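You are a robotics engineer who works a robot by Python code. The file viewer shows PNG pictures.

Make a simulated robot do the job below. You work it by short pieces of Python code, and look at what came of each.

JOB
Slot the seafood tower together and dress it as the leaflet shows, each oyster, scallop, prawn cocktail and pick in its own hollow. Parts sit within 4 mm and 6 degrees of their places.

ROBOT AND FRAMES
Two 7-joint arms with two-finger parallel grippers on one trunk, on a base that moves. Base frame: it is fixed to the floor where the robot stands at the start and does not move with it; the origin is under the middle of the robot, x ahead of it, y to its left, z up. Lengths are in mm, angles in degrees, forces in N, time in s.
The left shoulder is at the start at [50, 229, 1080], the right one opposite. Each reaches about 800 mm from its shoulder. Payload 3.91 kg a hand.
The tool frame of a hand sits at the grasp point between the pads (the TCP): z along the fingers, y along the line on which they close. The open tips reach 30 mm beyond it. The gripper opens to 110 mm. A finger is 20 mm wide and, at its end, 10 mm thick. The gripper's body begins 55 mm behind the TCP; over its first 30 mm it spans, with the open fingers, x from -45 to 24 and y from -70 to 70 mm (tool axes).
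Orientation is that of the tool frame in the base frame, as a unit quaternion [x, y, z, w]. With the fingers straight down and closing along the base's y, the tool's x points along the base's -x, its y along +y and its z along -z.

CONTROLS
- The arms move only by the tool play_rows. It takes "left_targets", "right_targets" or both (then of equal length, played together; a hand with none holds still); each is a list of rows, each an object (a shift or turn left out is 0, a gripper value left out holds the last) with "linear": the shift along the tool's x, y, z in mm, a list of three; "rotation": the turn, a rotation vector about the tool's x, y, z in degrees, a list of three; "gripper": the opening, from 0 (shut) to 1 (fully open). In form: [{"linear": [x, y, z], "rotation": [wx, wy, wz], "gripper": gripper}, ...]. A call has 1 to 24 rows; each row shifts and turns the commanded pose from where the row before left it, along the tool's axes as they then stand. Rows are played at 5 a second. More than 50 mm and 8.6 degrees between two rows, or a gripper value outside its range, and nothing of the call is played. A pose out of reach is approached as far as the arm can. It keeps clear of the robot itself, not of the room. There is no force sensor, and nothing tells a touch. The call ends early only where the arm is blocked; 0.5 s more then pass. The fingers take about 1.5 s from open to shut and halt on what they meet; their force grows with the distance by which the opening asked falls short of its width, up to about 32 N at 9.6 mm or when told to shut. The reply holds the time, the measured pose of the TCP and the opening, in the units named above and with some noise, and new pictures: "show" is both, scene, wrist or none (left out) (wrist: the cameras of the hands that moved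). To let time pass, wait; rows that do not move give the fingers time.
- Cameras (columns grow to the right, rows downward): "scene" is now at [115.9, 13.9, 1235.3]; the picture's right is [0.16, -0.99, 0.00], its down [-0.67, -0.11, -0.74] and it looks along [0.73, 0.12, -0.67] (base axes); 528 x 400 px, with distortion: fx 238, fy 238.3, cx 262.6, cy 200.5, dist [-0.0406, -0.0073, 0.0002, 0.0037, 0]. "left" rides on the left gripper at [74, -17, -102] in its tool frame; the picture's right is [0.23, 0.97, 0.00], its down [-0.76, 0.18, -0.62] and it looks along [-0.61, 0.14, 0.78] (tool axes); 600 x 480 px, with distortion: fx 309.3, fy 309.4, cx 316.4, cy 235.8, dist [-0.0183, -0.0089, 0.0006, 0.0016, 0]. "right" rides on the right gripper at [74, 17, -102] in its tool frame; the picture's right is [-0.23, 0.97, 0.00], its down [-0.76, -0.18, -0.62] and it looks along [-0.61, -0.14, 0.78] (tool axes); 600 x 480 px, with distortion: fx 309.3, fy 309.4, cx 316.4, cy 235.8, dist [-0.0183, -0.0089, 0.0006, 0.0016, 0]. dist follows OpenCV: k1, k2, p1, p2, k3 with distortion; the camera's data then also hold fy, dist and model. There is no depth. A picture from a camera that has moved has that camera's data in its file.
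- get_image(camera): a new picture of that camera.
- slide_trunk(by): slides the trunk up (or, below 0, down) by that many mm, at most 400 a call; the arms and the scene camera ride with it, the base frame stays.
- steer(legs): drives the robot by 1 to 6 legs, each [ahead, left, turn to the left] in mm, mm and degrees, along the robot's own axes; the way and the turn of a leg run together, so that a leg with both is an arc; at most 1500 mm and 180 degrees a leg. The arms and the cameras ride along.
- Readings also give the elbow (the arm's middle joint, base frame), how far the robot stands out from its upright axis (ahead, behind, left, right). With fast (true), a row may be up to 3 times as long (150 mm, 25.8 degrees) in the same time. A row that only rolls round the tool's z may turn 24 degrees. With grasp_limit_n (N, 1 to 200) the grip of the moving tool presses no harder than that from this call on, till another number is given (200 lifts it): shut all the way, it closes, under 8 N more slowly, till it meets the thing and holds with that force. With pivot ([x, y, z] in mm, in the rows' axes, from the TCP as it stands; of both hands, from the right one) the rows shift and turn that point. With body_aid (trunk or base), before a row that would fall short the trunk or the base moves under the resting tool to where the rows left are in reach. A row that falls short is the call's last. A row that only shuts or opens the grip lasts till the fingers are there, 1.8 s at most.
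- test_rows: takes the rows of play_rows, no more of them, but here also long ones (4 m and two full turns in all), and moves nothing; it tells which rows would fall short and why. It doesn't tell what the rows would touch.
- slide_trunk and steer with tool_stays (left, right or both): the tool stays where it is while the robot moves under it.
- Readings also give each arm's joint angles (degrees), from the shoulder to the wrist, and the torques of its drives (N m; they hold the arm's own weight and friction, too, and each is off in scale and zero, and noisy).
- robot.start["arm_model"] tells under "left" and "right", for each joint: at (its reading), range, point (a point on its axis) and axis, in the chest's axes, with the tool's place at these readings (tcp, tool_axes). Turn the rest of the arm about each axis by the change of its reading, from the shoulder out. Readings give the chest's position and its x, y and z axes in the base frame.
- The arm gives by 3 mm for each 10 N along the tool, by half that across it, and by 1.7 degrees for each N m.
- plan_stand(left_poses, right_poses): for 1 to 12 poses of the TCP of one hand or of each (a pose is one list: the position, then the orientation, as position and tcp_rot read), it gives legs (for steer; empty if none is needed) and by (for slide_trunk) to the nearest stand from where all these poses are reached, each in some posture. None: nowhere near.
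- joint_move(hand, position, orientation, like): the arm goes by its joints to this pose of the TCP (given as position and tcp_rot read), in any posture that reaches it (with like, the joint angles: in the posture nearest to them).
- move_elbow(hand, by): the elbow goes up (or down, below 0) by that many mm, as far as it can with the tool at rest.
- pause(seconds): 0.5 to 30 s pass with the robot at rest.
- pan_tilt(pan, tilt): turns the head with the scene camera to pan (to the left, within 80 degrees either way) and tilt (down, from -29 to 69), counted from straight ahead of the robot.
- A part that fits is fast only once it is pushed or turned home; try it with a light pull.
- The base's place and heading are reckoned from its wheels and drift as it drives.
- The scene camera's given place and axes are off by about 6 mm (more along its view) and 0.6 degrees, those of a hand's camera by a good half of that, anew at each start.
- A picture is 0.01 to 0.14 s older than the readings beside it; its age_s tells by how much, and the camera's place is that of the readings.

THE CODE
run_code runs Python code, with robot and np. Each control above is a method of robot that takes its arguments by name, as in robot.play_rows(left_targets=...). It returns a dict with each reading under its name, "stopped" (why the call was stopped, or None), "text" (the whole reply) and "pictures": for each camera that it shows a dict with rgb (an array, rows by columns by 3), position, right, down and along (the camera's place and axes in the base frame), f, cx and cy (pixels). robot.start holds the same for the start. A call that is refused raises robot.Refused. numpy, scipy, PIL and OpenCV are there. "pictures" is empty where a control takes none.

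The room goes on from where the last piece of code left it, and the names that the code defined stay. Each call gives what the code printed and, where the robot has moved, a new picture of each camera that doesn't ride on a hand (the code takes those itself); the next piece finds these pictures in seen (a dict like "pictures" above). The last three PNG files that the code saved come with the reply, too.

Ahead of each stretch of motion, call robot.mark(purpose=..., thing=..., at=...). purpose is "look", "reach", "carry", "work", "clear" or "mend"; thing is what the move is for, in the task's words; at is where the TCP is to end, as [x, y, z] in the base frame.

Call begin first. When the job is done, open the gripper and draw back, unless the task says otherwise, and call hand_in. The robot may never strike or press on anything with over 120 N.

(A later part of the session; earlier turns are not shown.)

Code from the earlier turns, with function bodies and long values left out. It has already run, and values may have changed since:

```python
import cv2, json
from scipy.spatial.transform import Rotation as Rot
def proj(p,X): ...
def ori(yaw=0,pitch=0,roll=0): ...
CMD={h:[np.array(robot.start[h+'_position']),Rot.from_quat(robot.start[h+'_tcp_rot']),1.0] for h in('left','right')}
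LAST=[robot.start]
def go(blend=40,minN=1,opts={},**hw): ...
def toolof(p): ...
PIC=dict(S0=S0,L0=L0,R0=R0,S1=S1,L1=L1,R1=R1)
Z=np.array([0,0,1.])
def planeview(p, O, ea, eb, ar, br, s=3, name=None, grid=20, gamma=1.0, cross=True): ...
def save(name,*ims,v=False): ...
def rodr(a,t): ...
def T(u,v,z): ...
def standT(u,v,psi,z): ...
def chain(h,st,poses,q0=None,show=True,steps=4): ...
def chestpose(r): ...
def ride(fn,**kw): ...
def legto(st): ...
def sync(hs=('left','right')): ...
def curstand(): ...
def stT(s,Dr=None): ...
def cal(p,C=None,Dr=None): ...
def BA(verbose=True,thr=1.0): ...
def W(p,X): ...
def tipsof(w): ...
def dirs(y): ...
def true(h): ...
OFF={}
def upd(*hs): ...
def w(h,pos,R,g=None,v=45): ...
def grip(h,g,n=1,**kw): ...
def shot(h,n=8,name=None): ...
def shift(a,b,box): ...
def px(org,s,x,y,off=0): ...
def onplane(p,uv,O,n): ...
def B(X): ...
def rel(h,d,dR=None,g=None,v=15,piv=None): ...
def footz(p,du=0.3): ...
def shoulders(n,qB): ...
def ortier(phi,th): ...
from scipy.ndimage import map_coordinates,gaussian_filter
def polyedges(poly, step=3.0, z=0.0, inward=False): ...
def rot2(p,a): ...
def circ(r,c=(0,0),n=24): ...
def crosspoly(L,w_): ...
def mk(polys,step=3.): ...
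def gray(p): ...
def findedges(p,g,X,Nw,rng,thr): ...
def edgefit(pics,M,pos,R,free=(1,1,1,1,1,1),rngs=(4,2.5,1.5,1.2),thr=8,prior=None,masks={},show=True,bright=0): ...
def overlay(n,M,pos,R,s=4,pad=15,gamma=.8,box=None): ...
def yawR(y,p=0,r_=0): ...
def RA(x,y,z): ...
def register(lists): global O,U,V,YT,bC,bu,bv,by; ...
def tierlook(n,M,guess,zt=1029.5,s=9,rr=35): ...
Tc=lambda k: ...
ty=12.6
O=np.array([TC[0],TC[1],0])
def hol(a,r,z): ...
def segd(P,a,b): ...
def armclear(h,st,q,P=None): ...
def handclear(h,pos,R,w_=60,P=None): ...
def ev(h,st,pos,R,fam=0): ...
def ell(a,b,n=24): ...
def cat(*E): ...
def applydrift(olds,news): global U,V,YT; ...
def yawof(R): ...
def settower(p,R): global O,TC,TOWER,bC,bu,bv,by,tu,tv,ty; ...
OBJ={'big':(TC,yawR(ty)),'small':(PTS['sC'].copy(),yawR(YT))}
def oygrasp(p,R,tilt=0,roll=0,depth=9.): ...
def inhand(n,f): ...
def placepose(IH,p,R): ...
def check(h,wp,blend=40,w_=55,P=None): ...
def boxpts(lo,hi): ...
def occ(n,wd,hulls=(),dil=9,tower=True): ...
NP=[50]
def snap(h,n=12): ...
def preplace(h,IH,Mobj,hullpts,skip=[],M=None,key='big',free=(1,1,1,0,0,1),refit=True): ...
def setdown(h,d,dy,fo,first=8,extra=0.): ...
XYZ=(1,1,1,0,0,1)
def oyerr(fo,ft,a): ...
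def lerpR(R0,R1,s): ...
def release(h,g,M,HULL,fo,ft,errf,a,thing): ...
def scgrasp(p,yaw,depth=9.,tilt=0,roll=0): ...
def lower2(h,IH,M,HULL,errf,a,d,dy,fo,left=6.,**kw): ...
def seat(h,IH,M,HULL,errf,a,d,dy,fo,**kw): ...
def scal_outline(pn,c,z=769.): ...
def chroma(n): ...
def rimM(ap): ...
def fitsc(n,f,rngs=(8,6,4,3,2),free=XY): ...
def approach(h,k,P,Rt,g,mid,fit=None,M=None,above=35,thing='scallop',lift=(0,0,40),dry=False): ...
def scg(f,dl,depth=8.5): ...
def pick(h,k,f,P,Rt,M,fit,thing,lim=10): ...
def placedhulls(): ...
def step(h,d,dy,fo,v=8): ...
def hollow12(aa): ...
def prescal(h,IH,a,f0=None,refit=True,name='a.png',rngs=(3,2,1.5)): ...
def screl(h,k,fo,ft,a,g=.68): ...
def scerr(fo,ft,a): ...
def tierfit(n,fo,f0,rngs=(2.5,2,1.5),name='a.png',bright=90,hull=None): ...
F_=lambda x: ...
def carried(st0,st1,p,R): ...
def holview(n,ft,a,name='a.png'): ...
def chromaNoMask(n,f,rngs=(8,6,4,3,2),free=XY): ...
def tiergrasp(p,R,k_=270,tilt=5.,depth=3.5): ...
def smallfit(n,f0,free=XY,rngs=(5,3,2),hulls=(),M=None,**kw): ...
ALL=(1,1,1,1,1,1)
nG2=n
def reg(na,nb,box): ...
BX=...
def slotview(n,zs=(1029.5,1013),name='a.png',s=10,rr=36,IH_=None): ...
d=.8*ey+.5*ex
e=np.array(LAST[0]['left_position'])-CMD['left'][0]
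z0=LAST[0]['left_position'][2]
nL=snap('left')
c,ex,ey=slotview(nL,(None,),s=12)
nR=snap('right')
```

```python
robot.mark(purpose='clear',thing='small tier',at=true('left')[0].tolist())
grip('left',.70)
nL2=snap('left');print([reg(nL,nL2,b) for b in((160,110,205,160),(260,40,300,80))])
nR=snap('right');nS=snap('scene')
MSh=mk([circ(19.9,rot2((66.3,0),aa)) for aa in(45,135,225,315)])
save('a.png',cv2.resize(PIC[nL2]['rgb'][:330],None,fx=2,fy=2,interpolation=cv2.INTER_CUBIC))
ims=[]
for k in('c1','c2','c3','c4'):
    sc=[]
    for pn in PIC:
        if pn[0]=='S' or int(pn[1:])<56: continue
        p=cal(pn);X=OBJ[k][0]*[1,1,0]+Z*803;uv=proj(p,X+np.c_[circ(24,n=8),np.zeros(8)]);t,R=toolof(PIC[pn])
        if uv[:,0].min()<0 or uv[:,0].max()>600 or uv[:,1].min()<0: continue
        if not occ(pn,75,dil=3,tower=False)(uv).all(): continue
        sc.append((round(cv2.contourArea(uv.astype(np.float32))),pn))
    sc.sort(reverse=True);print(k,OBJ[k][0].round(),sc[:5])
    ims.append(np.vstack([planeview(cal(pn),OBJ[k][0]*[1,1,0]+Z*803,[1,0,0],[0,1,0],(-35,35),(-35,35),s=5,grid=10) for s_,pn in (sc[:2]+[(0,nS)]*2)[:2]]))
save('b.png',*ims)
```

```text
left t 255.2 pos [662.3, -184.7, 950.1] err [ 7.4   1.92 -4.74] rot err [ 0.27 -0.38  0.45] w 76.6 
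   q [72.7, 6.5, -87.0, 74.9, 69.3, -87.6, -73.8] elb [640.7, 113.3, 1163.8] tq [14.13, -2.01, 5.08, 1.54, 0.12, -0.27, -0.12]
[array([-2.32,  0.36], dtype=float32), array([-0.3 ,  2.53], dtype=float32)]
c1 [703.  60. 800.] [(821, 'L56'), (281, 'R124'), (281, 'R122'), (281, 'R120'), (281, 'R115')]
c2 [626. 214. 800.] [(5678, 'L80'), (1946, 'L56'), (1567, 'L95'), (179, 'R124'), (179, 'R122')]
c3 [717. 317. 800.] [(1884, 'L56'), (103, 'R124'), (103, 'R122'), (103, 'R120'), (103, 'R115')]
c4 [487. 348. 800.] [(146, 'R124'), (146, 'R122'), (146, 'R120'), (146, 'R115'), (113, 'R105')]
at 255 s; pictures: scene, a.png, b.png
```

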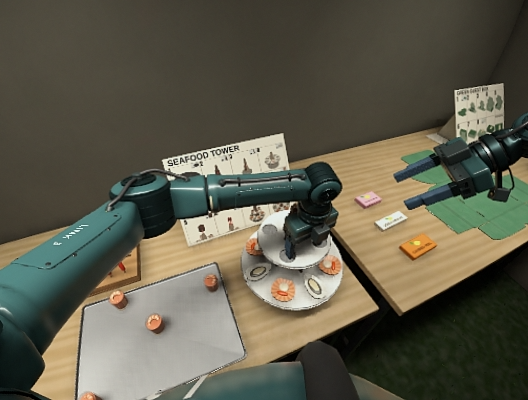

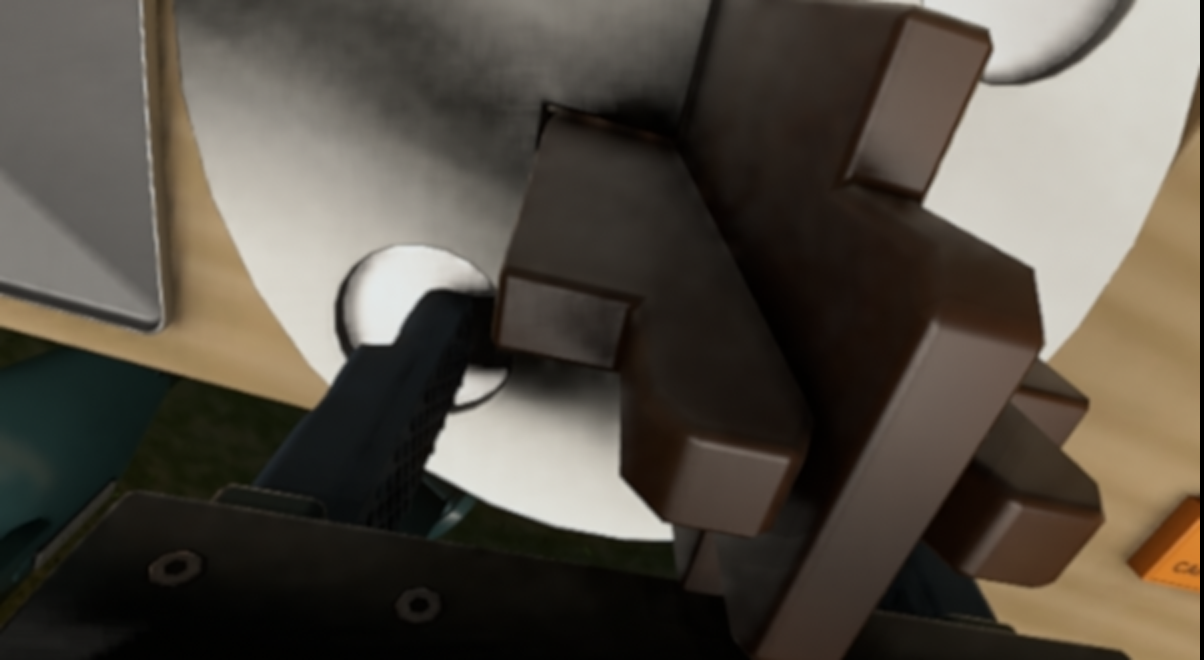

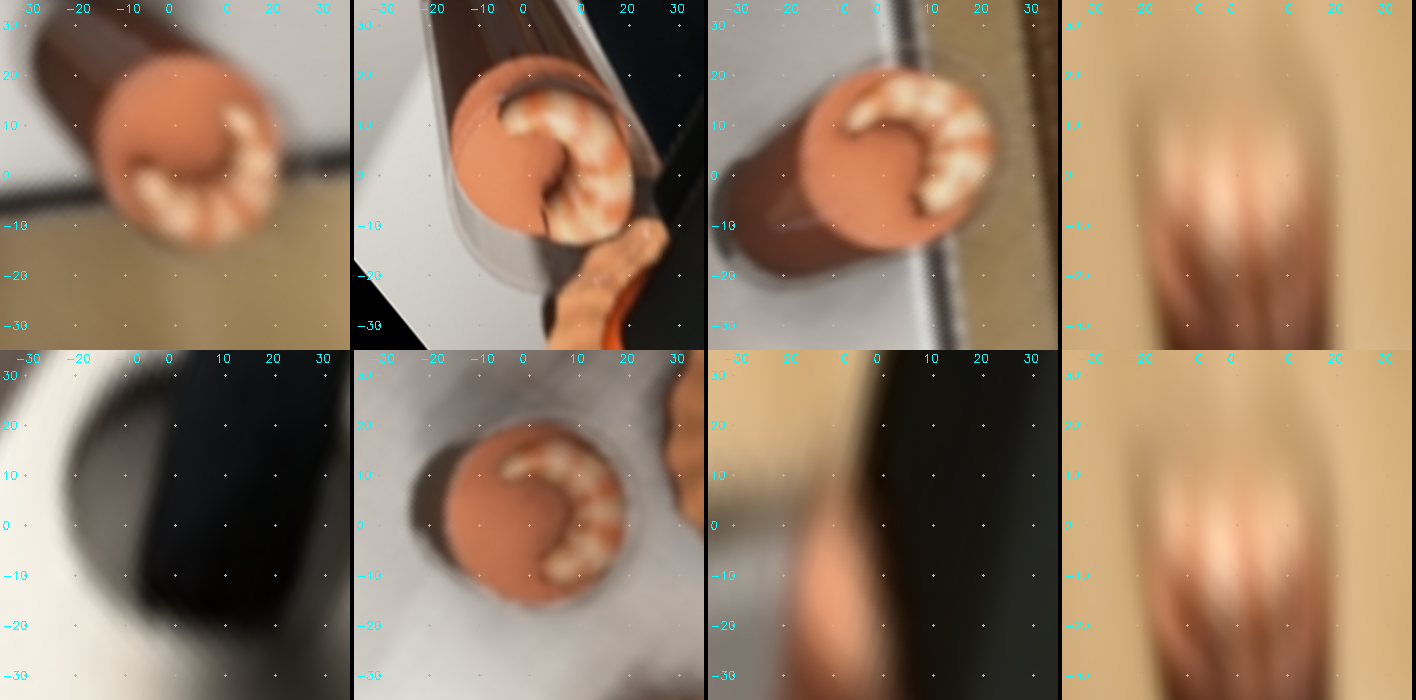

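```python
def rminusb(n):
    p=dict(cal(n));a=p['rgb'].astype(np.float32);c=np.clip((a[...,0]-a[...,2])*1.5+30,0,255);p['rgb']=np.dstack([c]*3);return p
MK=polyedges(circ(17.8,n=48),2.3,0,True)
def fitck(ns,f,free=(1,1,0,0,0,0),rngs=(8,6,4,3,2),show=True,wd=None):
    ns=[ns] if isinstance(ns,str) else ns
    m={i:occ(n,wd or LAST[0][PIC[n]['cam']+'_gripper_width'],dil=3,tower=False) for i,n in enumerate(ns) if PIC[n]['cam']!='scene'}
    return edgefit([rminusb(n) for n in ns],MK,*f,free=free,rngs=rngs,thr=8,masks=m,show=show)
F3_=(1,1,1,0,0,0)
for k,pics in(('c2',['L80','L56']),('c2',['L56','L95']),('c2',['L80','L95',nS]),('c3',['L56',nS]),('c1',['L56',nS]),('c1',['L75',nS])):
    print(k,pics,end=' ');fitck(pics,(OBJ[k][0]*[1,1,0]+[1,2,798],yawR(0)),F3_,wd=70)
ims=[]
for k in('c1','c2','c3','c4'):
    f=fitck(nS,(OBJ[k][0]*[1,1,0]+[1,2,798],yawR(0)));ims.append(planeview(cal(nS),f[0],[1,0,0],[0,1,0],(-30,30),(-30,30),s=6,grid=10))
save('a.png',*ims)
ims=[]
for pn in('L73','L74','L95','S94','S55'):
    if pn in PIC: ims.append(planeview(cal(pn),OBJ['c4'][0]*[1,1,0]+Z*800,[1,0,0],[0,1,0],(-30,30),(-30,30),s=6,grid=10))
save('b.png',*ims);print([k for k in PIC if int(k[1:])>55])
```

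```text
c2 ['L80', 'L56'] fit [629.36 216.52 799.2 ] ypr [0. 0. 0.] n [44, 48] rms 0.73 bias [-1.05 -0.54]
c2 ['L56', 'L95'] fit [628.66 216.13 798.69] ypr [0. 0. 0.] n [48, 37] rms 0.34 bias [-0.26 -0.83]
c2 ['L80', 'L95', 'S125'] fit [629.72 215.61 798.31] ypr [0. 0. 0.] n [44, 37, 48] rms 0.54 bias [-1.32 -1.12 -0.39]
c3 ['L56', 'S125'] fit [721.79 322.41 797.46] ypr [0. 0. 0.] n [38, 38] rms 0.52 bias [-0.9  -0.44]
c1 ['L56', 'S125'] fit [707.52  63.6  799.21] ypr [0. 0. 0.] n [48, 48] rms 0.44 bias [-0.73  0.06]
c1 ['L75', 'S125'] fit [842.32  88.02 575.23] ypr [0. 0. 0.] n [6, 48] rms 0.46 bias [-0.06 -1.54]
fit [709.6   64.07 798.  ] ypr [0. 0. 0.] n [48] rms 0.34 bias [0.08]
fit [629.76 215.94 798.  ] ypr [0. 0. 0.] n [48] rms 0.15 bias [-0.39]
fit [720.63 321.88 798.  ] ypr [0. 0. 0.] n [39] rms 0.69 bias [-0.3]
fit [487.2  352.17 798.  ] ypr [0. 0. 0.] n [16] rms 0.07 bias [-0.11]
['L56', 'R57', 'L58', 'L59', 'L60', 'L61', 'L62', 'L63', 'L64', 'L65', 'L66', 'L67', 'L68', 'L69', 'L70', 'L71', 'L72', 'L73', 'L74', 'L75', 'L76', 'L77', 'L78', 'L79', 'L80', 'L81', 'L82', 'L83', 'L84', 'L85', 'L86', 'L87', 'L88', 'S89', 'L90', 'L91', 'S92', 'R93', 'S94', 'L95', 'R96', 'R97', 'R98', 'R99', 'R100', 'R101', 'R102', 'S103', 'L104', 'R105', 'L106', 'L107', 'L108', 'L109', 'L110', 'L111', 'L112', 'S113', 'L114', 'R115', 'L116', 'L117', 'L118', 'L119', 'R120', 'L121', 'R122', 'L123', 'R124', 'S125']
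at 255 s; pictures: a.png, b.png
```

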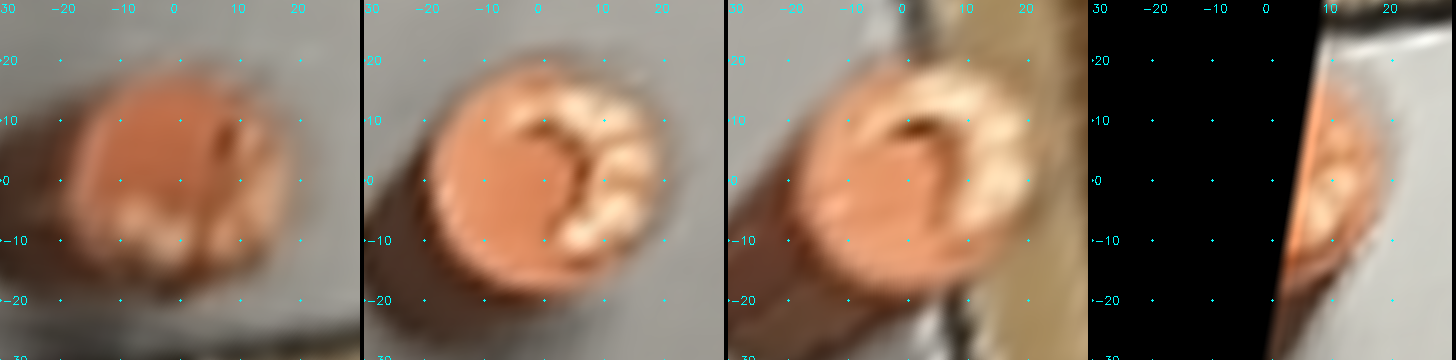

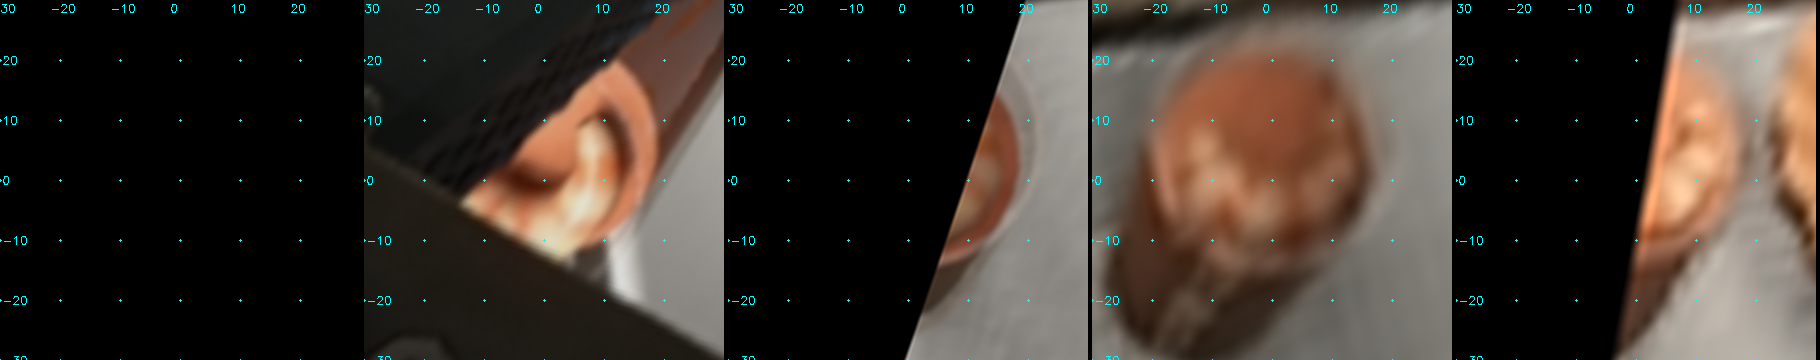

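```python
import itertools
MK=polyedges(circ(18.2,n=48),2.3,0,True);ZK=798.7
for k,p_,yw in(('c1',[708,63.7],-55),('c2',[629.3,216],26),('c3',[721,322],47),('c4',[487,352],-75)): OBJ[k]=(np.array([*p_,ZK]),yawR(yw))
settower(np.array([708.3,-173.8,817.8]),yawR(13.5))
Kq={'c1':68,'c2':68,'c3':48,'c4':60,315:64,45:70,135:98,225:95}
best=[]
for tg in(13.5,103.5,-76.5,-166.5):
  for order in((315,45,225,135),(315,225,45,135),(45,315,225,135)):
    for perm in itertools.permutations(('c1','c2','c3','c4')):
        S_={-167.:(0,[])}
        for k,aa in zip(perm,order):
            S2={};rot=(tg-yawof(OBJ[k][1])+180)%360-180
            for dl in(-45,-30,-15,0,15,30,45):
                for wrap in(-720,-360,0):
                    yp=ty+aa+180+dl+wrap;yg=yp-rot
                    if abs(yp+Kq[aa])>145 or abs(yg+Kq[k])>145: continue
                    for y0_,(c0,l0) in S_.items():
                        cst=c0+sum(max(abs(x)-60,0)+.1*abs(x) for x in(yg-y0_,rot))+.1*abs(dl)
                        if yp not in S2 or cst<S2[yp][0]: S2[yp]=(cst,l0+[(k,aa,round(yg),round(yp),dl)])
            S_=S2
        if S_: c0,l0=min(S_.values(),key=lambda x:x[0]);best.append((round(c0),tg,l0))
best.sort(key=lambda x:x[0])
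for b in best[:8]: print(b)
```

```text
(71, 13.5, [('c2', 315, -184, -196, 15), ('c1', 45, -190, -122, 0), ('c4', 225, -75, 14, -45), ('c3', 135, 2, -32, 0)])
(72, 13.5, [('c3', 315, -163, -196, 15), ('c1', 45, -190, -122, 0), ('c4', 225, -75, 14, -45), ('c2', 135, -19, -32, 0)])
(73, 13.5, [('c2', 315, -184, -196, 15), ('c4', 45, -195, -106, 15), ('c1', 225, -55, 14, -45), ('c3', 135, 2, -32, 0)])
(74, 13.5, [('c3', 315, -163, -196, 15), ('c4', 45, -195, -106, 15), ('c1', 225, -55, 14, -45), ('c2', 135, -19, -32, 0)])
(100, 13.5, [('c3', 315, -133, -166, 45), ('c2', 45, -109, -122, 0), ('c4', 225, -75, 14, -45), ('c1', 135, -55, 14, 45)])
(106, 13.5, [('c2', 315, -154, -166, 45), ('c3', 45, -103, -136, -15), ('c4', 225, -75, 14, -45), ('c1', 135, -55, 14, 45)])
(114, 13.5, [('c1', 45, -190, -122, 0), ('c2', 315, -154, -166, 45), ('c4', 225, -75, 14, -45), ('c3', 135, 2, -32, 0)])
(114, 13.5, [('c1', 45, -190, -122, 0), ('c3', 315, -133, -166, 45), ('c4', 225, -75, 14, -45), ('c2', 135, -19, -32, 0)])
at 255 s; pictures: none, as the robot has not moved
```

```python
def ckg(f,yaw,z=806.): return np.array([f[0][0],f[0][1],z]),ori(yaw)
fitk=lambda n,f: fitck(n,f)
P,Rt=ckg(OBJ['c3'],-163)
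OFF['left']=(np.array([3.,5.,-5.]),Rot.identity())
res=approach('left','c3',P,Rt,.55,[([625,-110,1005],.3),([680,120,940],.8),(P+[-5,-25,85],1.)],fitk,MK,above=45,thing='prawn cocktail',lift=(-12,-3,48))
nR=snap('right');nS=snap('scene')
c0=(O+Z*922.5,yawR(ty))
fs=edgefit([nS,nR],MSh,*c0,free=ALL,rngs=(4,3,2,1.5),thr=5,bright=120,prior=[4,4,4,3,3,3],masks={0:occ(nR,75) and (lambda q:np.ones(len(q),bool))})
save('b.png',overlay(nS,MSh,*fs,6,pad=25),overlay(nR,MSh,*fs,4,pad=30)[::-1,::-1].copy())
```

```text
hand [ 22.  40.  33.  51.  67.  87. 116. 150. 188. 226. 265. 302. 341. 370. 381. 386.] 
arm [ 89. 117. 130. 138. 143. 156. 178. 207. 236. 267. 298. 331. 365. 391. 400. 402.] 
margin 21.0 err 0.0 q [  56.   83.  -92.  100.   78.  -55. -117.]
16 every row is in reach
left t 259.4 pos [724.0, 320.4, 848.0] err [ 6.   3.4 -8. ] rot err [ 0.28 -0.31  0.02] w 60.6 
   q [51.7, 81.5, -88.5, 98.2, 77.3, -54.8, -118.1] elb [538.0, 474.4, 1212.1] tq [6.97, 5.45, 5.38, 0.74, -0.06, -0.12, -0.07]
left true [726.21 318.85 849.44] off [ 8.21  1.85 -6.56] [ 0.09 -0.26  0.1 ]
fit [722.41 321.78 798.7 ] ypr [47.  0.  0.] n [34] rms 0.13 bias [0.03]
moved [ 1.41 -0.22  0.  ]
fit [ 708.67 -174.13  922.98] ypr [12.41  0.1   0.08] n [157, 154] rms 0.22 bias [ 0.08 -0.2 ]
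at 259 s; pictures: scene, a.png, b.png
```

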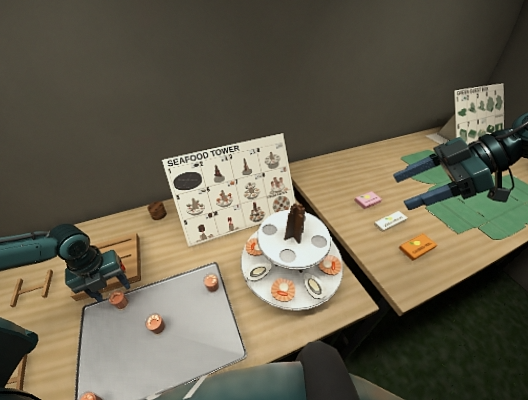

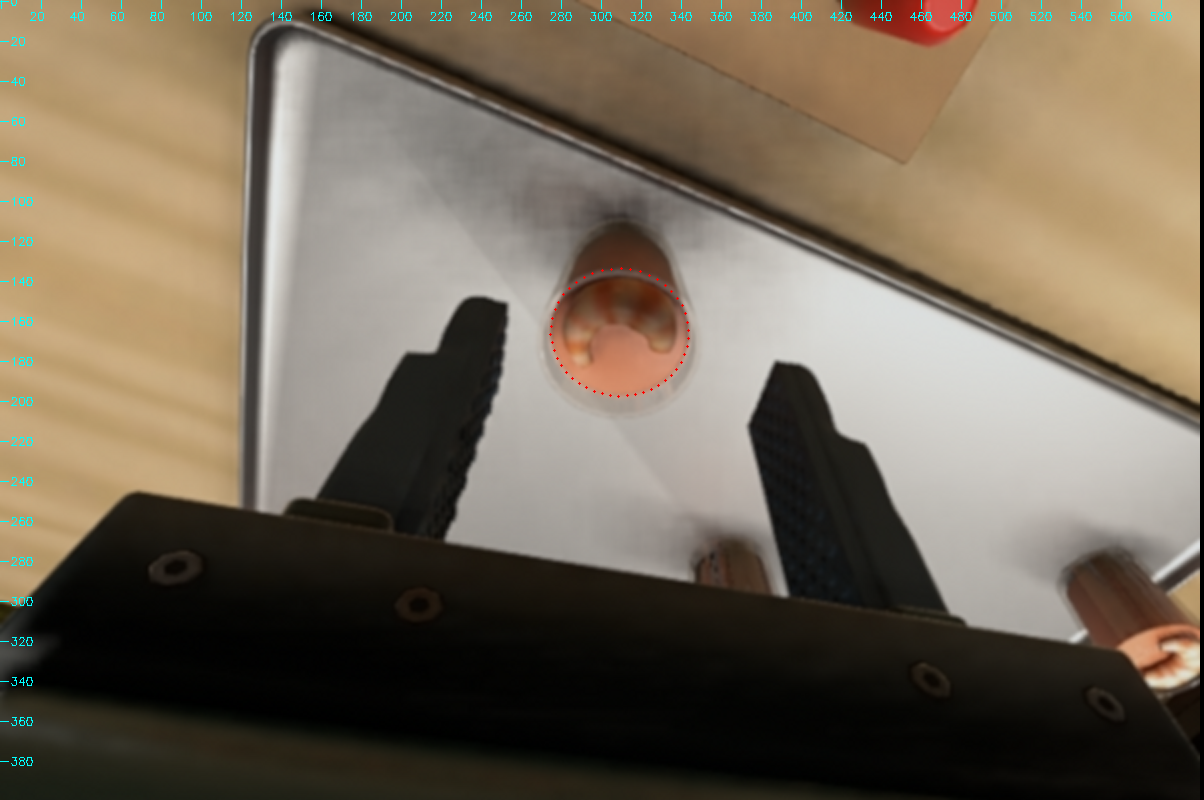

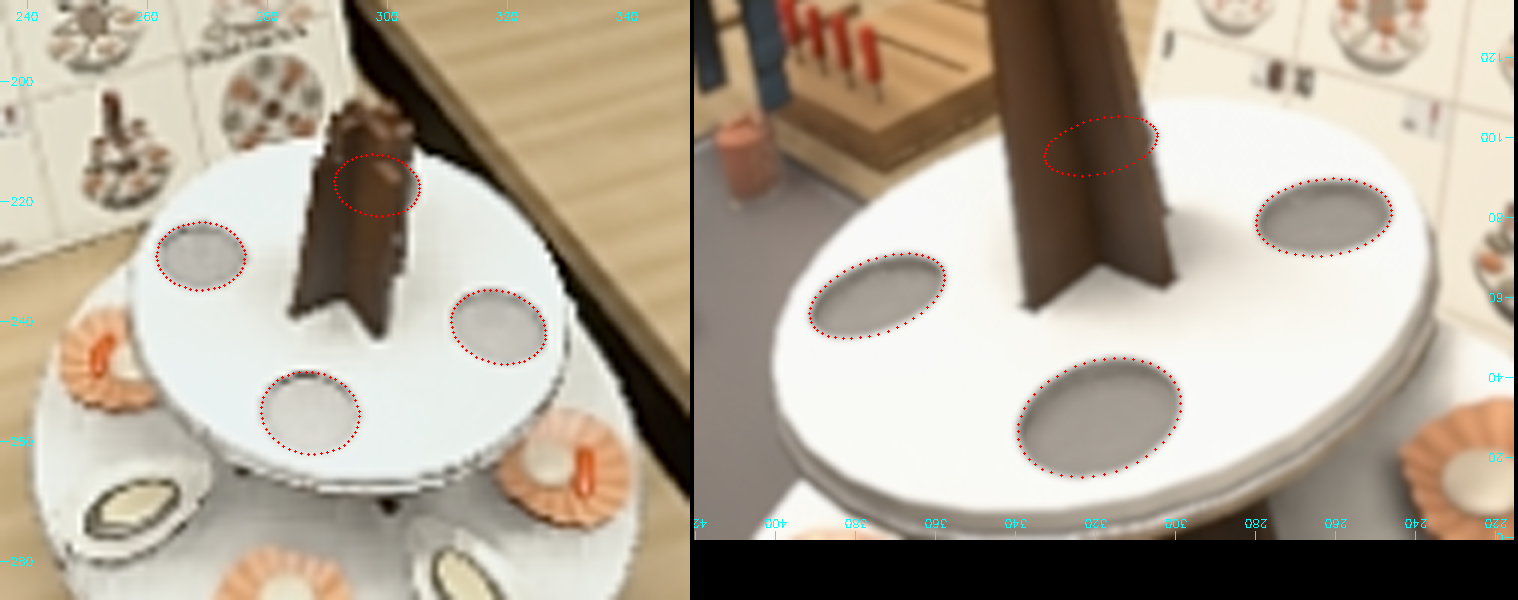

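```python
OBJ['small']=(np.array([708.6,-174.,922.8]),yawR(12.5));SM=OBJ['small']
def shol(a,ft=None): ft=ft or SM;return ft[0]+ft[1].apply([*rot2((66.3,0),a),0])
f=res[1];P,Rt=ckg(f,-163)
OFF['left']=(np.array([7.5,2.3,-6.5]),OFF['left'][1])
IH=pick('left','c3',f,P,Rt,MK,fitk,'prawn cocktail')
```

```text
left t 260.7 pos [721.7, 319.3, 805.4] err [ 6.79 -0.18 -7.1 ] rot err [ 0.37 -0.57  0.12] w 60.6 
   q [47.7, 77.1, -90.2, 92.6, 75.8, -49.2, -117.9] elb [545.3, 463.0, 1194.6] tq [6.8, 6.4, 4.96, 0.82, -0.08, 0.03, -0.15]
left true [720.48 319.22 807.6 ] off [ 5.57 -0.25 -4.9 ] [ 0.01 -0.4   0.21]
aim [722.41 321.78 806.  ]
left t 262.5 pos [721.6, 319.3, 805.5] err [ 6.69 -0.18 -7.  ] rot err [-0.12 -0.41  0.12] w 41.7 
   q [47.6, 77.2, -90.1, 92.5, 76.4, -49.0, -118.4] elb [545.3, 463.0, 1194.6] tq [7.02, 6.0, 4.98, 0.48, -0.06, -0.08, -0.13]
fit [720.06 320.44 798.7 ] ypr [47.  0.  0.] n [6] rms 0.69 bias [1.79]
IH [-1.11  0.07  8.01] [ -29.85    0.18 -179.67]
at 263 s; pictures: scene, a.png
```

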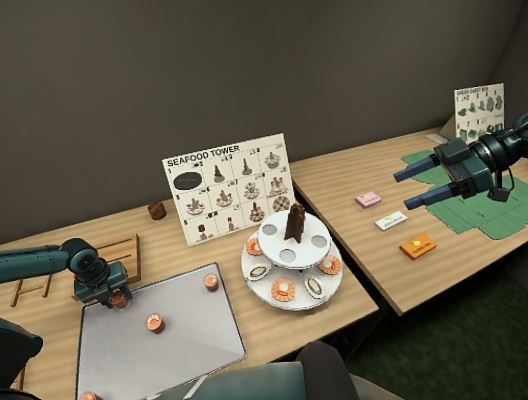

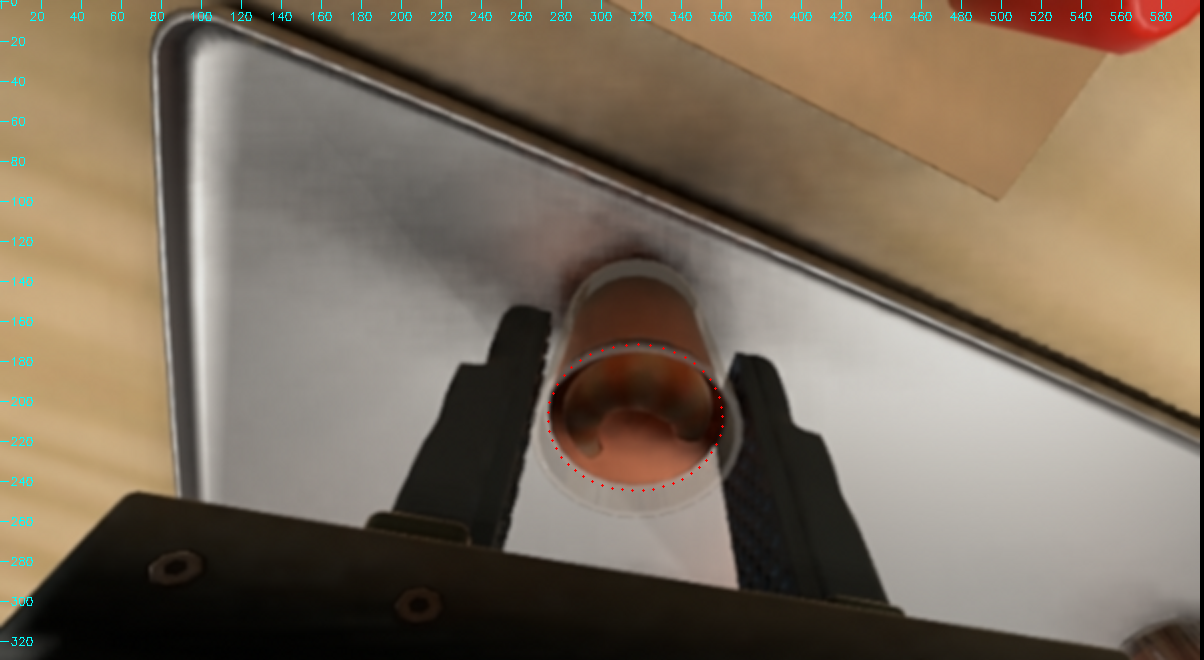

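```python
def glassview(n,c,zs=(752.4,798.7,806),rs=(18.5,18.2,21),s=8):
    t,R=toolof(PIC[n]);ex=R.apply([1,0,0]);ex[2]=0;ex/=np.linalg.norm(ex);ey=np.cross(ex,Z);ims=[]
    for z,r_ in zip(zs,rs):
        im=planeview(cal(n),np.r_[c[:2],z],ey,ex,(-30,30),(-30,30),s=s,grid=5,gamma=.8,cross=False)
        for q in circ(r_,n=36): cv2.circle(im,(int((q[0]+30)*s),int((30-q[1])*s)),1,(0,0,255),-1)
        ims.append(im)
    return np.hstack(ims)
nK1='L%d'%NP[0];t,R=toolof(PIC[nK1])
save('a.png',glassview(res[0],res[1][0]),glassview(nK1,t),v=True)
```

```text
at 263 s; pictures: a.png
```

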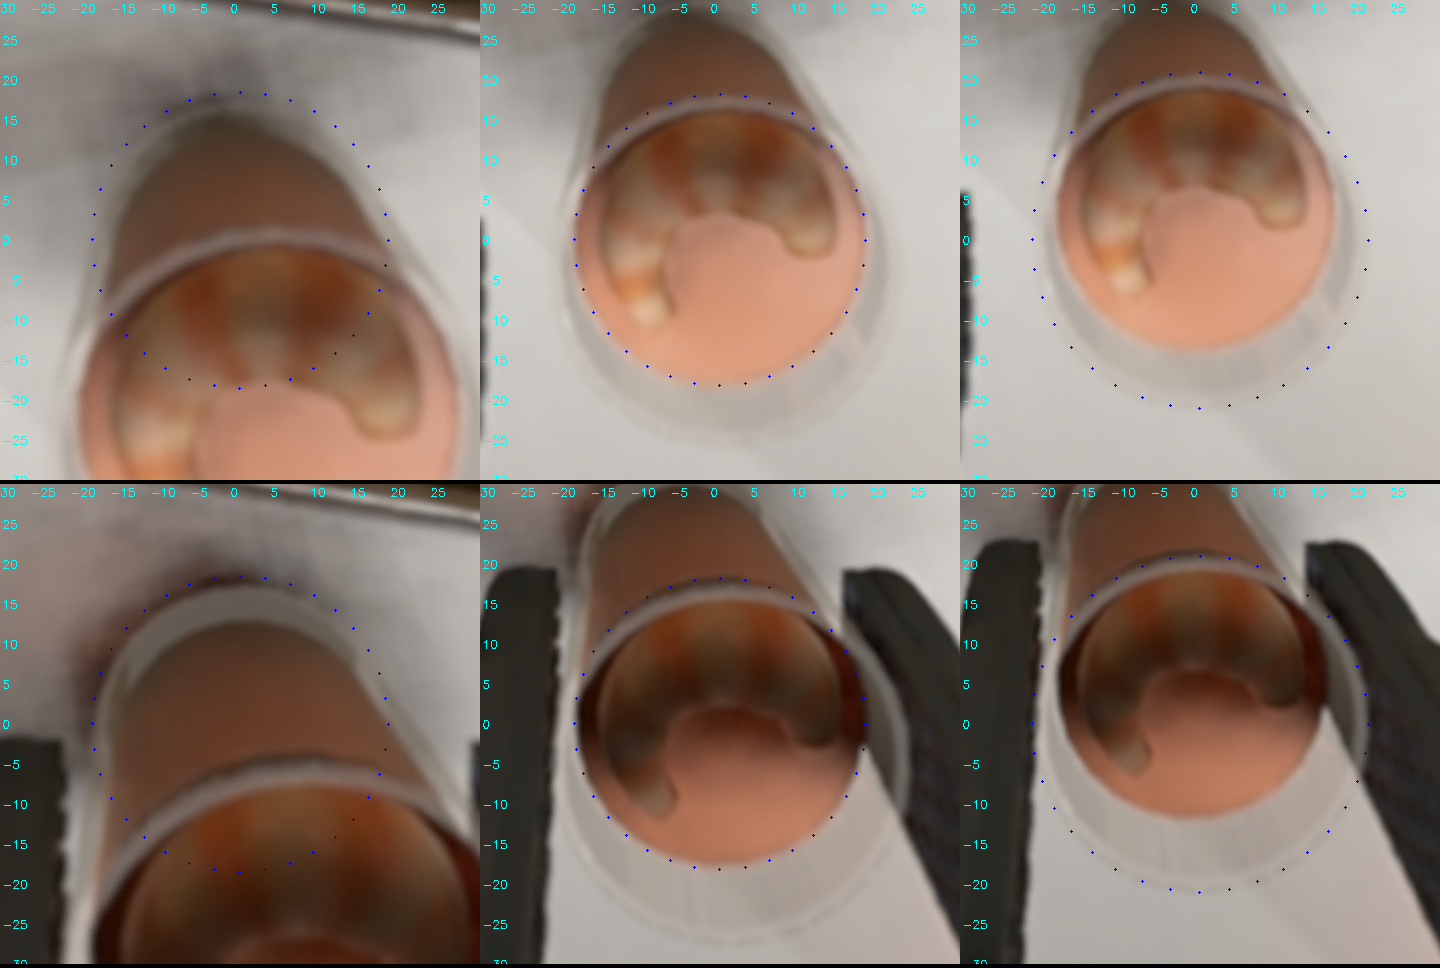

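```python
def ckinhand(n,zin):
    t,R=toolof(PIC[n]);c=t+R.apply([0,0,zin]);ex=R.apply([1,0,0]);ey=R.apply([0,1,0]);p=rminusb(n);o=[]
    for an in(-20,0,20):
        dv=-ex*np.cos(np.radians(an))+ey*np.sin(np.radians(an));s=np.arange(11,24,.1);uv=proj(p,c+s[:,None]*dv)
        v=gaussian_filter(map_coordinates(p['rgb'][...,0],[uv[:,1],uv[:,0]],order=1),4);o.append(s[np.argmin(np.diff(v))]+.05)
    x=18.1-np.mean(o);print('sauce edge',np.round(o,2),'x',round(x,2));return np.array([x,0,zin])
zin=IH[0][2];ih=ckinhand(nK1,zin);FOOT=ZK-752.4
KH=np.array([[x,y,z] for rr,z in((22,8),(18.5,-46.3)) for x,y in circ(rr,n=16)])
PK={}
def ckpose(ih,a,yaw,ft=None):
    Rt=ori(yaw);return shol(a,ft)+Z*(FOOT-3.5)-Rt.apply(ih),Rt
def preck(ih,a,f0=None,rngs=(6,4,3,2,1.5),name='a.png'):
    n=snap('left');t,R=toolof(PIC[n]);i2=ckinhand(n,ih[2]);c=t+R.apply(ih);wd=LAST[0]['left_gripper_width']
    tw=np.array([O+dirs(ty+aa)[0]*s_*rr+dirs(ty+aa)[1]*k+Z*z for aa in(0,) for z,rr in[(923,29),(1013,23),(1030,13)] for s_ in(-1,1) for k in(-3,3)])
    tw2=np.array([O+dirs(ty+aa)[0]*s_*rr+dirs(ty+aa)[1]*k+Z*z for aa in(90,) for z,rr in[(923,29),(1013,23),(1030,13)] for s_ in(-1,1) for k in(-3,3)])
    hl=[c+KH,tw,tw2]+[shol(aa)+Z*(FOOT-3.5)+KH for aa in PK.values()]
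    M=cat(MSrim,*[polyedges(circ(19.9,rot2((66.3,0),aa))) for aa in(45,135,225,315) if aa not in PK.values()])
    ft=edgefit([n],M,*(f0 or SM),free=XYZ,rngs=rngs,thr=8,bright=80,masks={0:occ(n,wd,hl,dil=3,tower=False)},prior=[6,6,.4,1,1,.3])
    im=overlay(n,M,*ft,2,box=(0,0,600,330),gamma=1);foot=t+R.apply(ih+[0,0,FOOT])
    for q in proj(cal(n),foot+np.c_[circ(17.3),np.zeros(24)]): cv2.circle(im,(int((q[0]+.5)*2),int((q[1]+.5)*2)),1,(0,0,255),-1)
    save(name,im);d=shol(a,ft)-Z*3.5-foot;print('to go',d,'tilt',R.apply(Z));return n,ft,d
MSrim=rimM(94.5)
a=315;Pp,Rp=ckpose(ih,a,-196);print(Pp)
t0,R0_=true('left');OFF['left']=(np.array([6,2.,-6.]),Rot.from_rotvec([0,-.3,0],degrees=True))
wp=[rel('left',[0,0,75],v=30),w('left',[770,130,960],lerpR(R0_,Rp,.4),None,40),w('left',[805,-80,1020],lerpR(R0_,Rp,.85),None,35),w('left',Pp+[22,25,42],Rp,None,25),w('left',Pp+Z*28,Rp,v=15)]
if check('left',wp,w_=42,blend=50):
    robot.mark(purpose='carry',thing='prawn cocktail',at=Pp.tolist())
    go(blend=50,left=wp);upd('left');n,ft,d=preck(ih,a)
```

```text
sauce edge [17.75 17.55 17.55] x 0.48
[ 764.05 -209.49  973.61]
hand [387. 389. 380. 350. 318. 288. 261. 232. 202. 173. 147. 123. 103.  84.  63.  48.  40.  42.  43.  35.  29.  27.] 
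arm [397. 405. 400. 373. 342. 314. 288. 263. 241. 220. 201. 184. 173. 164. 155. 149. 143. 140. 136. 130. 124. 122.] 
margin 19.0 err 0.0 q [  81.   -4.  -83.   40.   79.  -88. -128.]
22 every row is in reach
left t 267.2 pos [764.2, -210.0, 1001.7] err [ 6.15  1.49 -5.91] rot err [-0.23 -0.27  0.26] w 41.6 
   q [81.2, -3.3, -83.3, 40.2, 79.0, -87.7, -128.6] elb [626.9, 61.6, 1206.9] tq [18.35, -1.09, 4.06, 1.33, -0.12, 0.02, -0.09]
left true [ 763.52 -207.42 1003.46] off [ 5.46  4.07 -4.14] [-0.37 -0.08  0.1 ]
sauce edge [17.95 17.35 17.25] x 0.58
fit [ 707.7  -172.04  924.08] ypr [12.32  0.    0.  ] n [104] rms 0.66 bias [0.33]
to go [ -0.27   0.06 -28.58] tilt [-0.   -0.01 -1.  ]
at 267 s; pictures: scene, a.png
```

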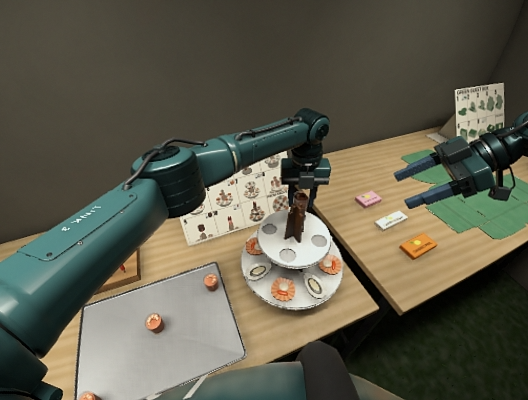

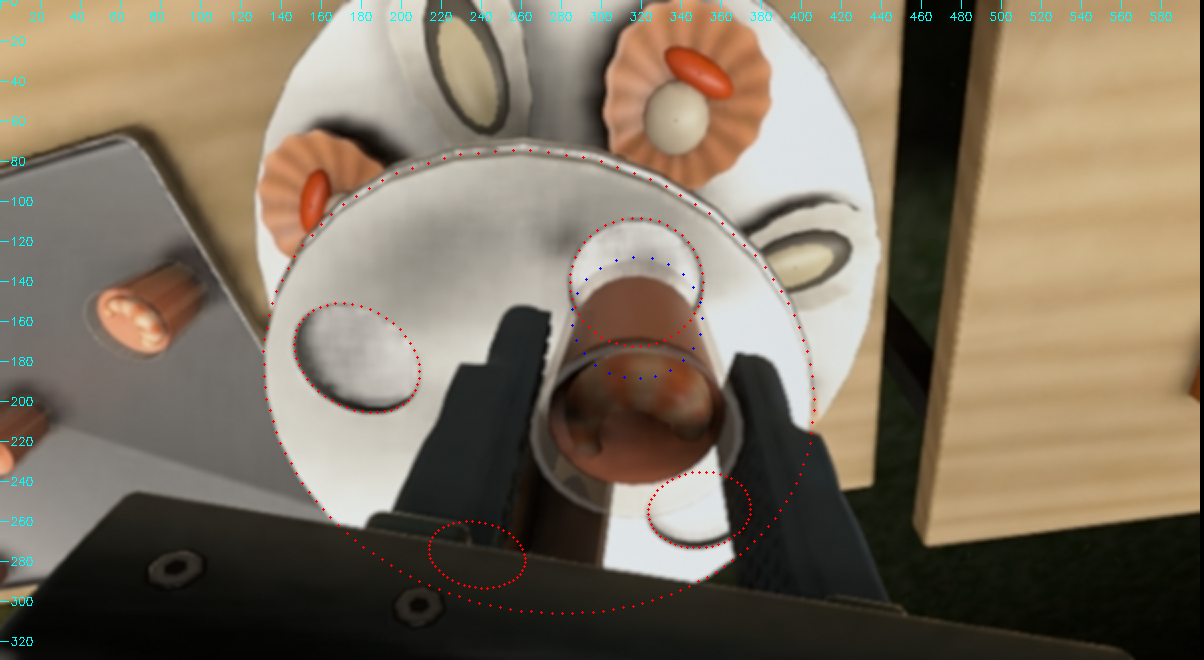

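```python
def ckseat(k,ih,a,ft,d,g=.52):
    go(blend=3,left=[rel('left',d+Z*7,v=10)]);n,ft,d=preck(ih,a,(ft[0],SM[1]),rngs=(4,3,2,1.5))
    if np.linalg.norm(d[:2])>3.5: print('too far off');return
    go(blend=1,left=[rel('left',[d[0],d[1],-2],v=4),rel('left',d-Z*.5,v=4)]);upd('left');n,ft,d=preck(ih,a,(ft[0],SM[1]),rngs=(4,3,2,1.5))
    if np.linalg.norm(d[:2])<2 and abs(d[2])<1.8:
        robot.mark(purpose='clear',thing='prawn cocktail',at=true('left')[0].tolist());grip('left',g);PK[k]=a
        n=snap('left');save('b.png',glassview(n,shol(a,ft),zs=(ft[0][2],ft[0][2]-3.5+FOOT,ft[0][2]-3.5+53.6),rs=(19.9,18.2,21)))
    return n,ft,d
o=ckseat('c3',ih,a,ft,d)
```

```text
left t 268.3 pos [765.6, -210.0, 978.7] err [ 7.81  1.43 -7.33] rot err [-0.23 -0.27  0.26] w 41.6 
   q [79.2, -4.3, -83.7, 37.6, 77.9, -85.5, -130.0] elb [624.1, 56.9, 1195.2] tq [18.46, -1.87, 3.98, 1.15, -0.12, 0.03, -0.12]
sauce edge [17.85 17.45 17.25] x 0.58
fit [ 707.8  -171.81  924.08] ypr [11.59  0.    0.  ] n [103] rms 0.64 bias [0.58]
to go [-2.68  0.64 -6.91] tilt [-0.   -0.01 -1.  ]
left t 269.4 pos [763.7, -208.6, 971.5] err [ 8.59  2.18 -7.13] rot err [-0.23 -0.27  0.26] w 41.6 
   q [78.3, -4.1, -83.8, 38.2, 77.5, -84.9, -129.6] elb [625.7, 54.7, 1191.7] tq [18.29, -2.1, 3.93, 1.24, -0.07, 0.06, -0.16]
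left true [ 763.27 -207.76  972.31] off [ 8.16  3.02 -6.32] [-0.27 -0.06  0.13]
sauce edge [17.85 17.85 17.25] x 0.45
fit [ 707.59 -172.14  922.79] ypr [11.54  0.    0.  ] n [99] rms 0.68 bias [0.61]
to go [-0.6  -0.55  1.29] tilt [-0. -0. -1.]
left t 270.0 pos [763.7, -208.9, 972.0] err [ 8.59  1.88 -6.63] rot err [ 0.11 -0.32  0.13] w 57.0 
   q [78.4, -4.4, -83.9, 37.8, 77.4, -85.1, -129.8] elb [624.7, 56.1, 1190.8] tq [17.09, -1.14, 3.99, 1.24, 0.01, 0.05, -0.12]
at 270 s; pictures: scene, a.png, b.png
```

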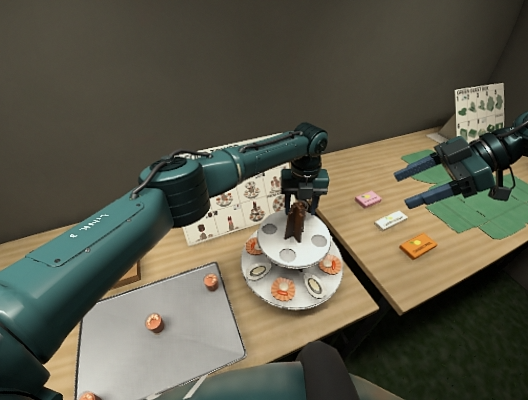

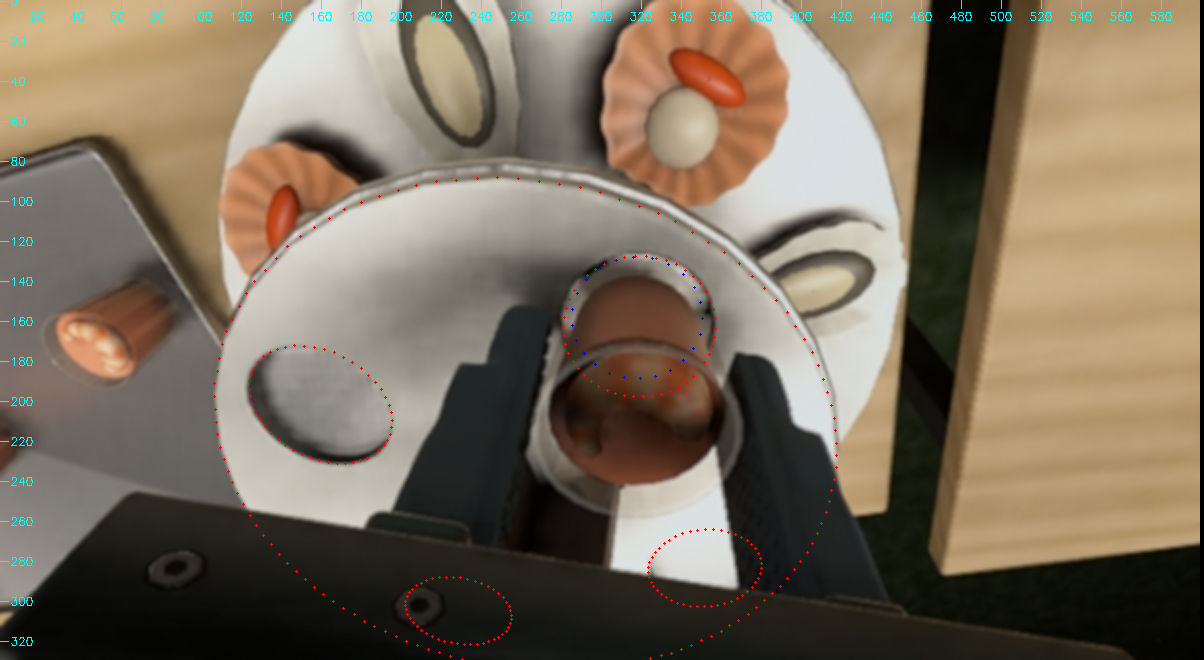

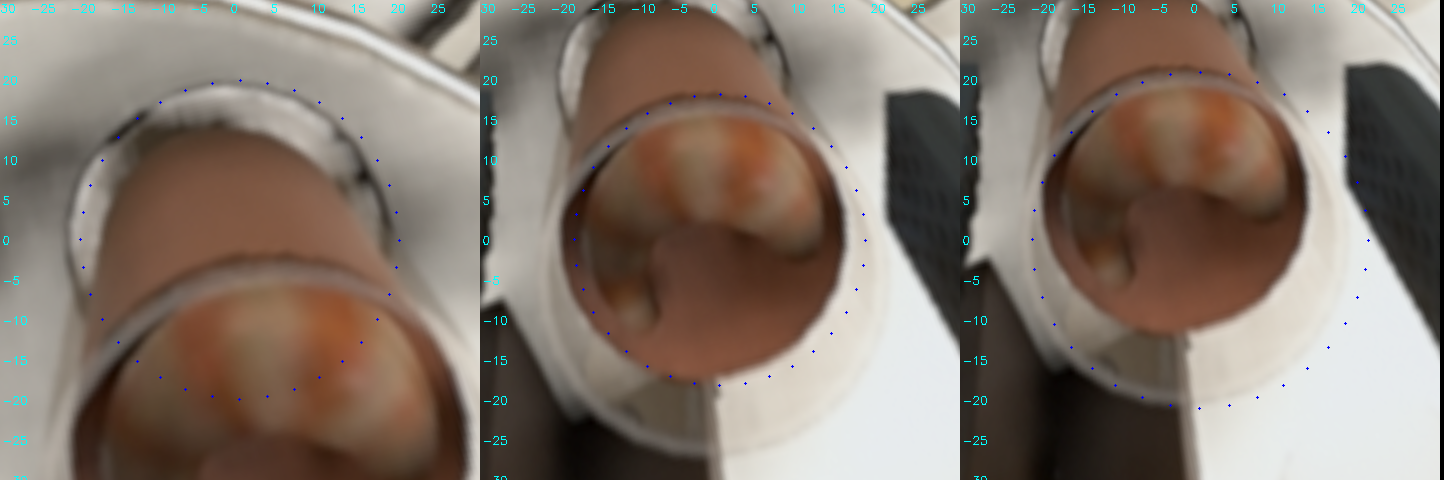

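```python
P,Rt=ckg(OBJ['c4'],-195)
OFF['left']=(np.array([6.,2.,-6.]),Rot.identity())
res=approach('left','c4',P,Rt,.55,[([805,-100,1025],.1),([680,170,950],.6),(P+[35,-20,75],1.)],fitk,MK,above=45,thing='prawn cocktail',lift=(3,0,52))
save('b.png',glassview(res[0],res[1][0]))
```

```text
hand [ 25.  29.  36.  38.  60.  83. 112. 138. 168. 204. 242. 278. 309. 343. 379. 417. 446. 460. 468.] 
arm [110. 136. 147. 153. 160. 165. 179. 201. 227. 257. 287. 318. 348. 381. 416. 452. 477. 486. 490.] 
margin 6.0 err 0.0 q [  43.  105. -114.  135.   33.  -38. -115.]
19 every row is in reach
left t 274.2 pos [488.2, 353.6, 849.9] err [ 7.2  3.6 -7.1] rot err [ 0.15 -0.6   0.3 ] w 61.4 
   q [46.8, 104.7, -118.0, 133.4, 32.2, -37.6, -114.7] elb [443.4, 518.3, 1288.8] tq [-0.22, 5.3, 2.17, 2.68, 0.05, -0.13, -0.18]
left true [486.52 355.17 850.74] off [ 5.52  5.17 -6.26] [ 0.02 -0.43  0.03]
fit [486.63 353.49 798.7 ] ypr [-75.   0.   0.] n [30] rms 0.7 bias [0.57]
moved [-0.37  1.49  0.  ]
at 274 s; pictures: scene, a.png, b.png
```

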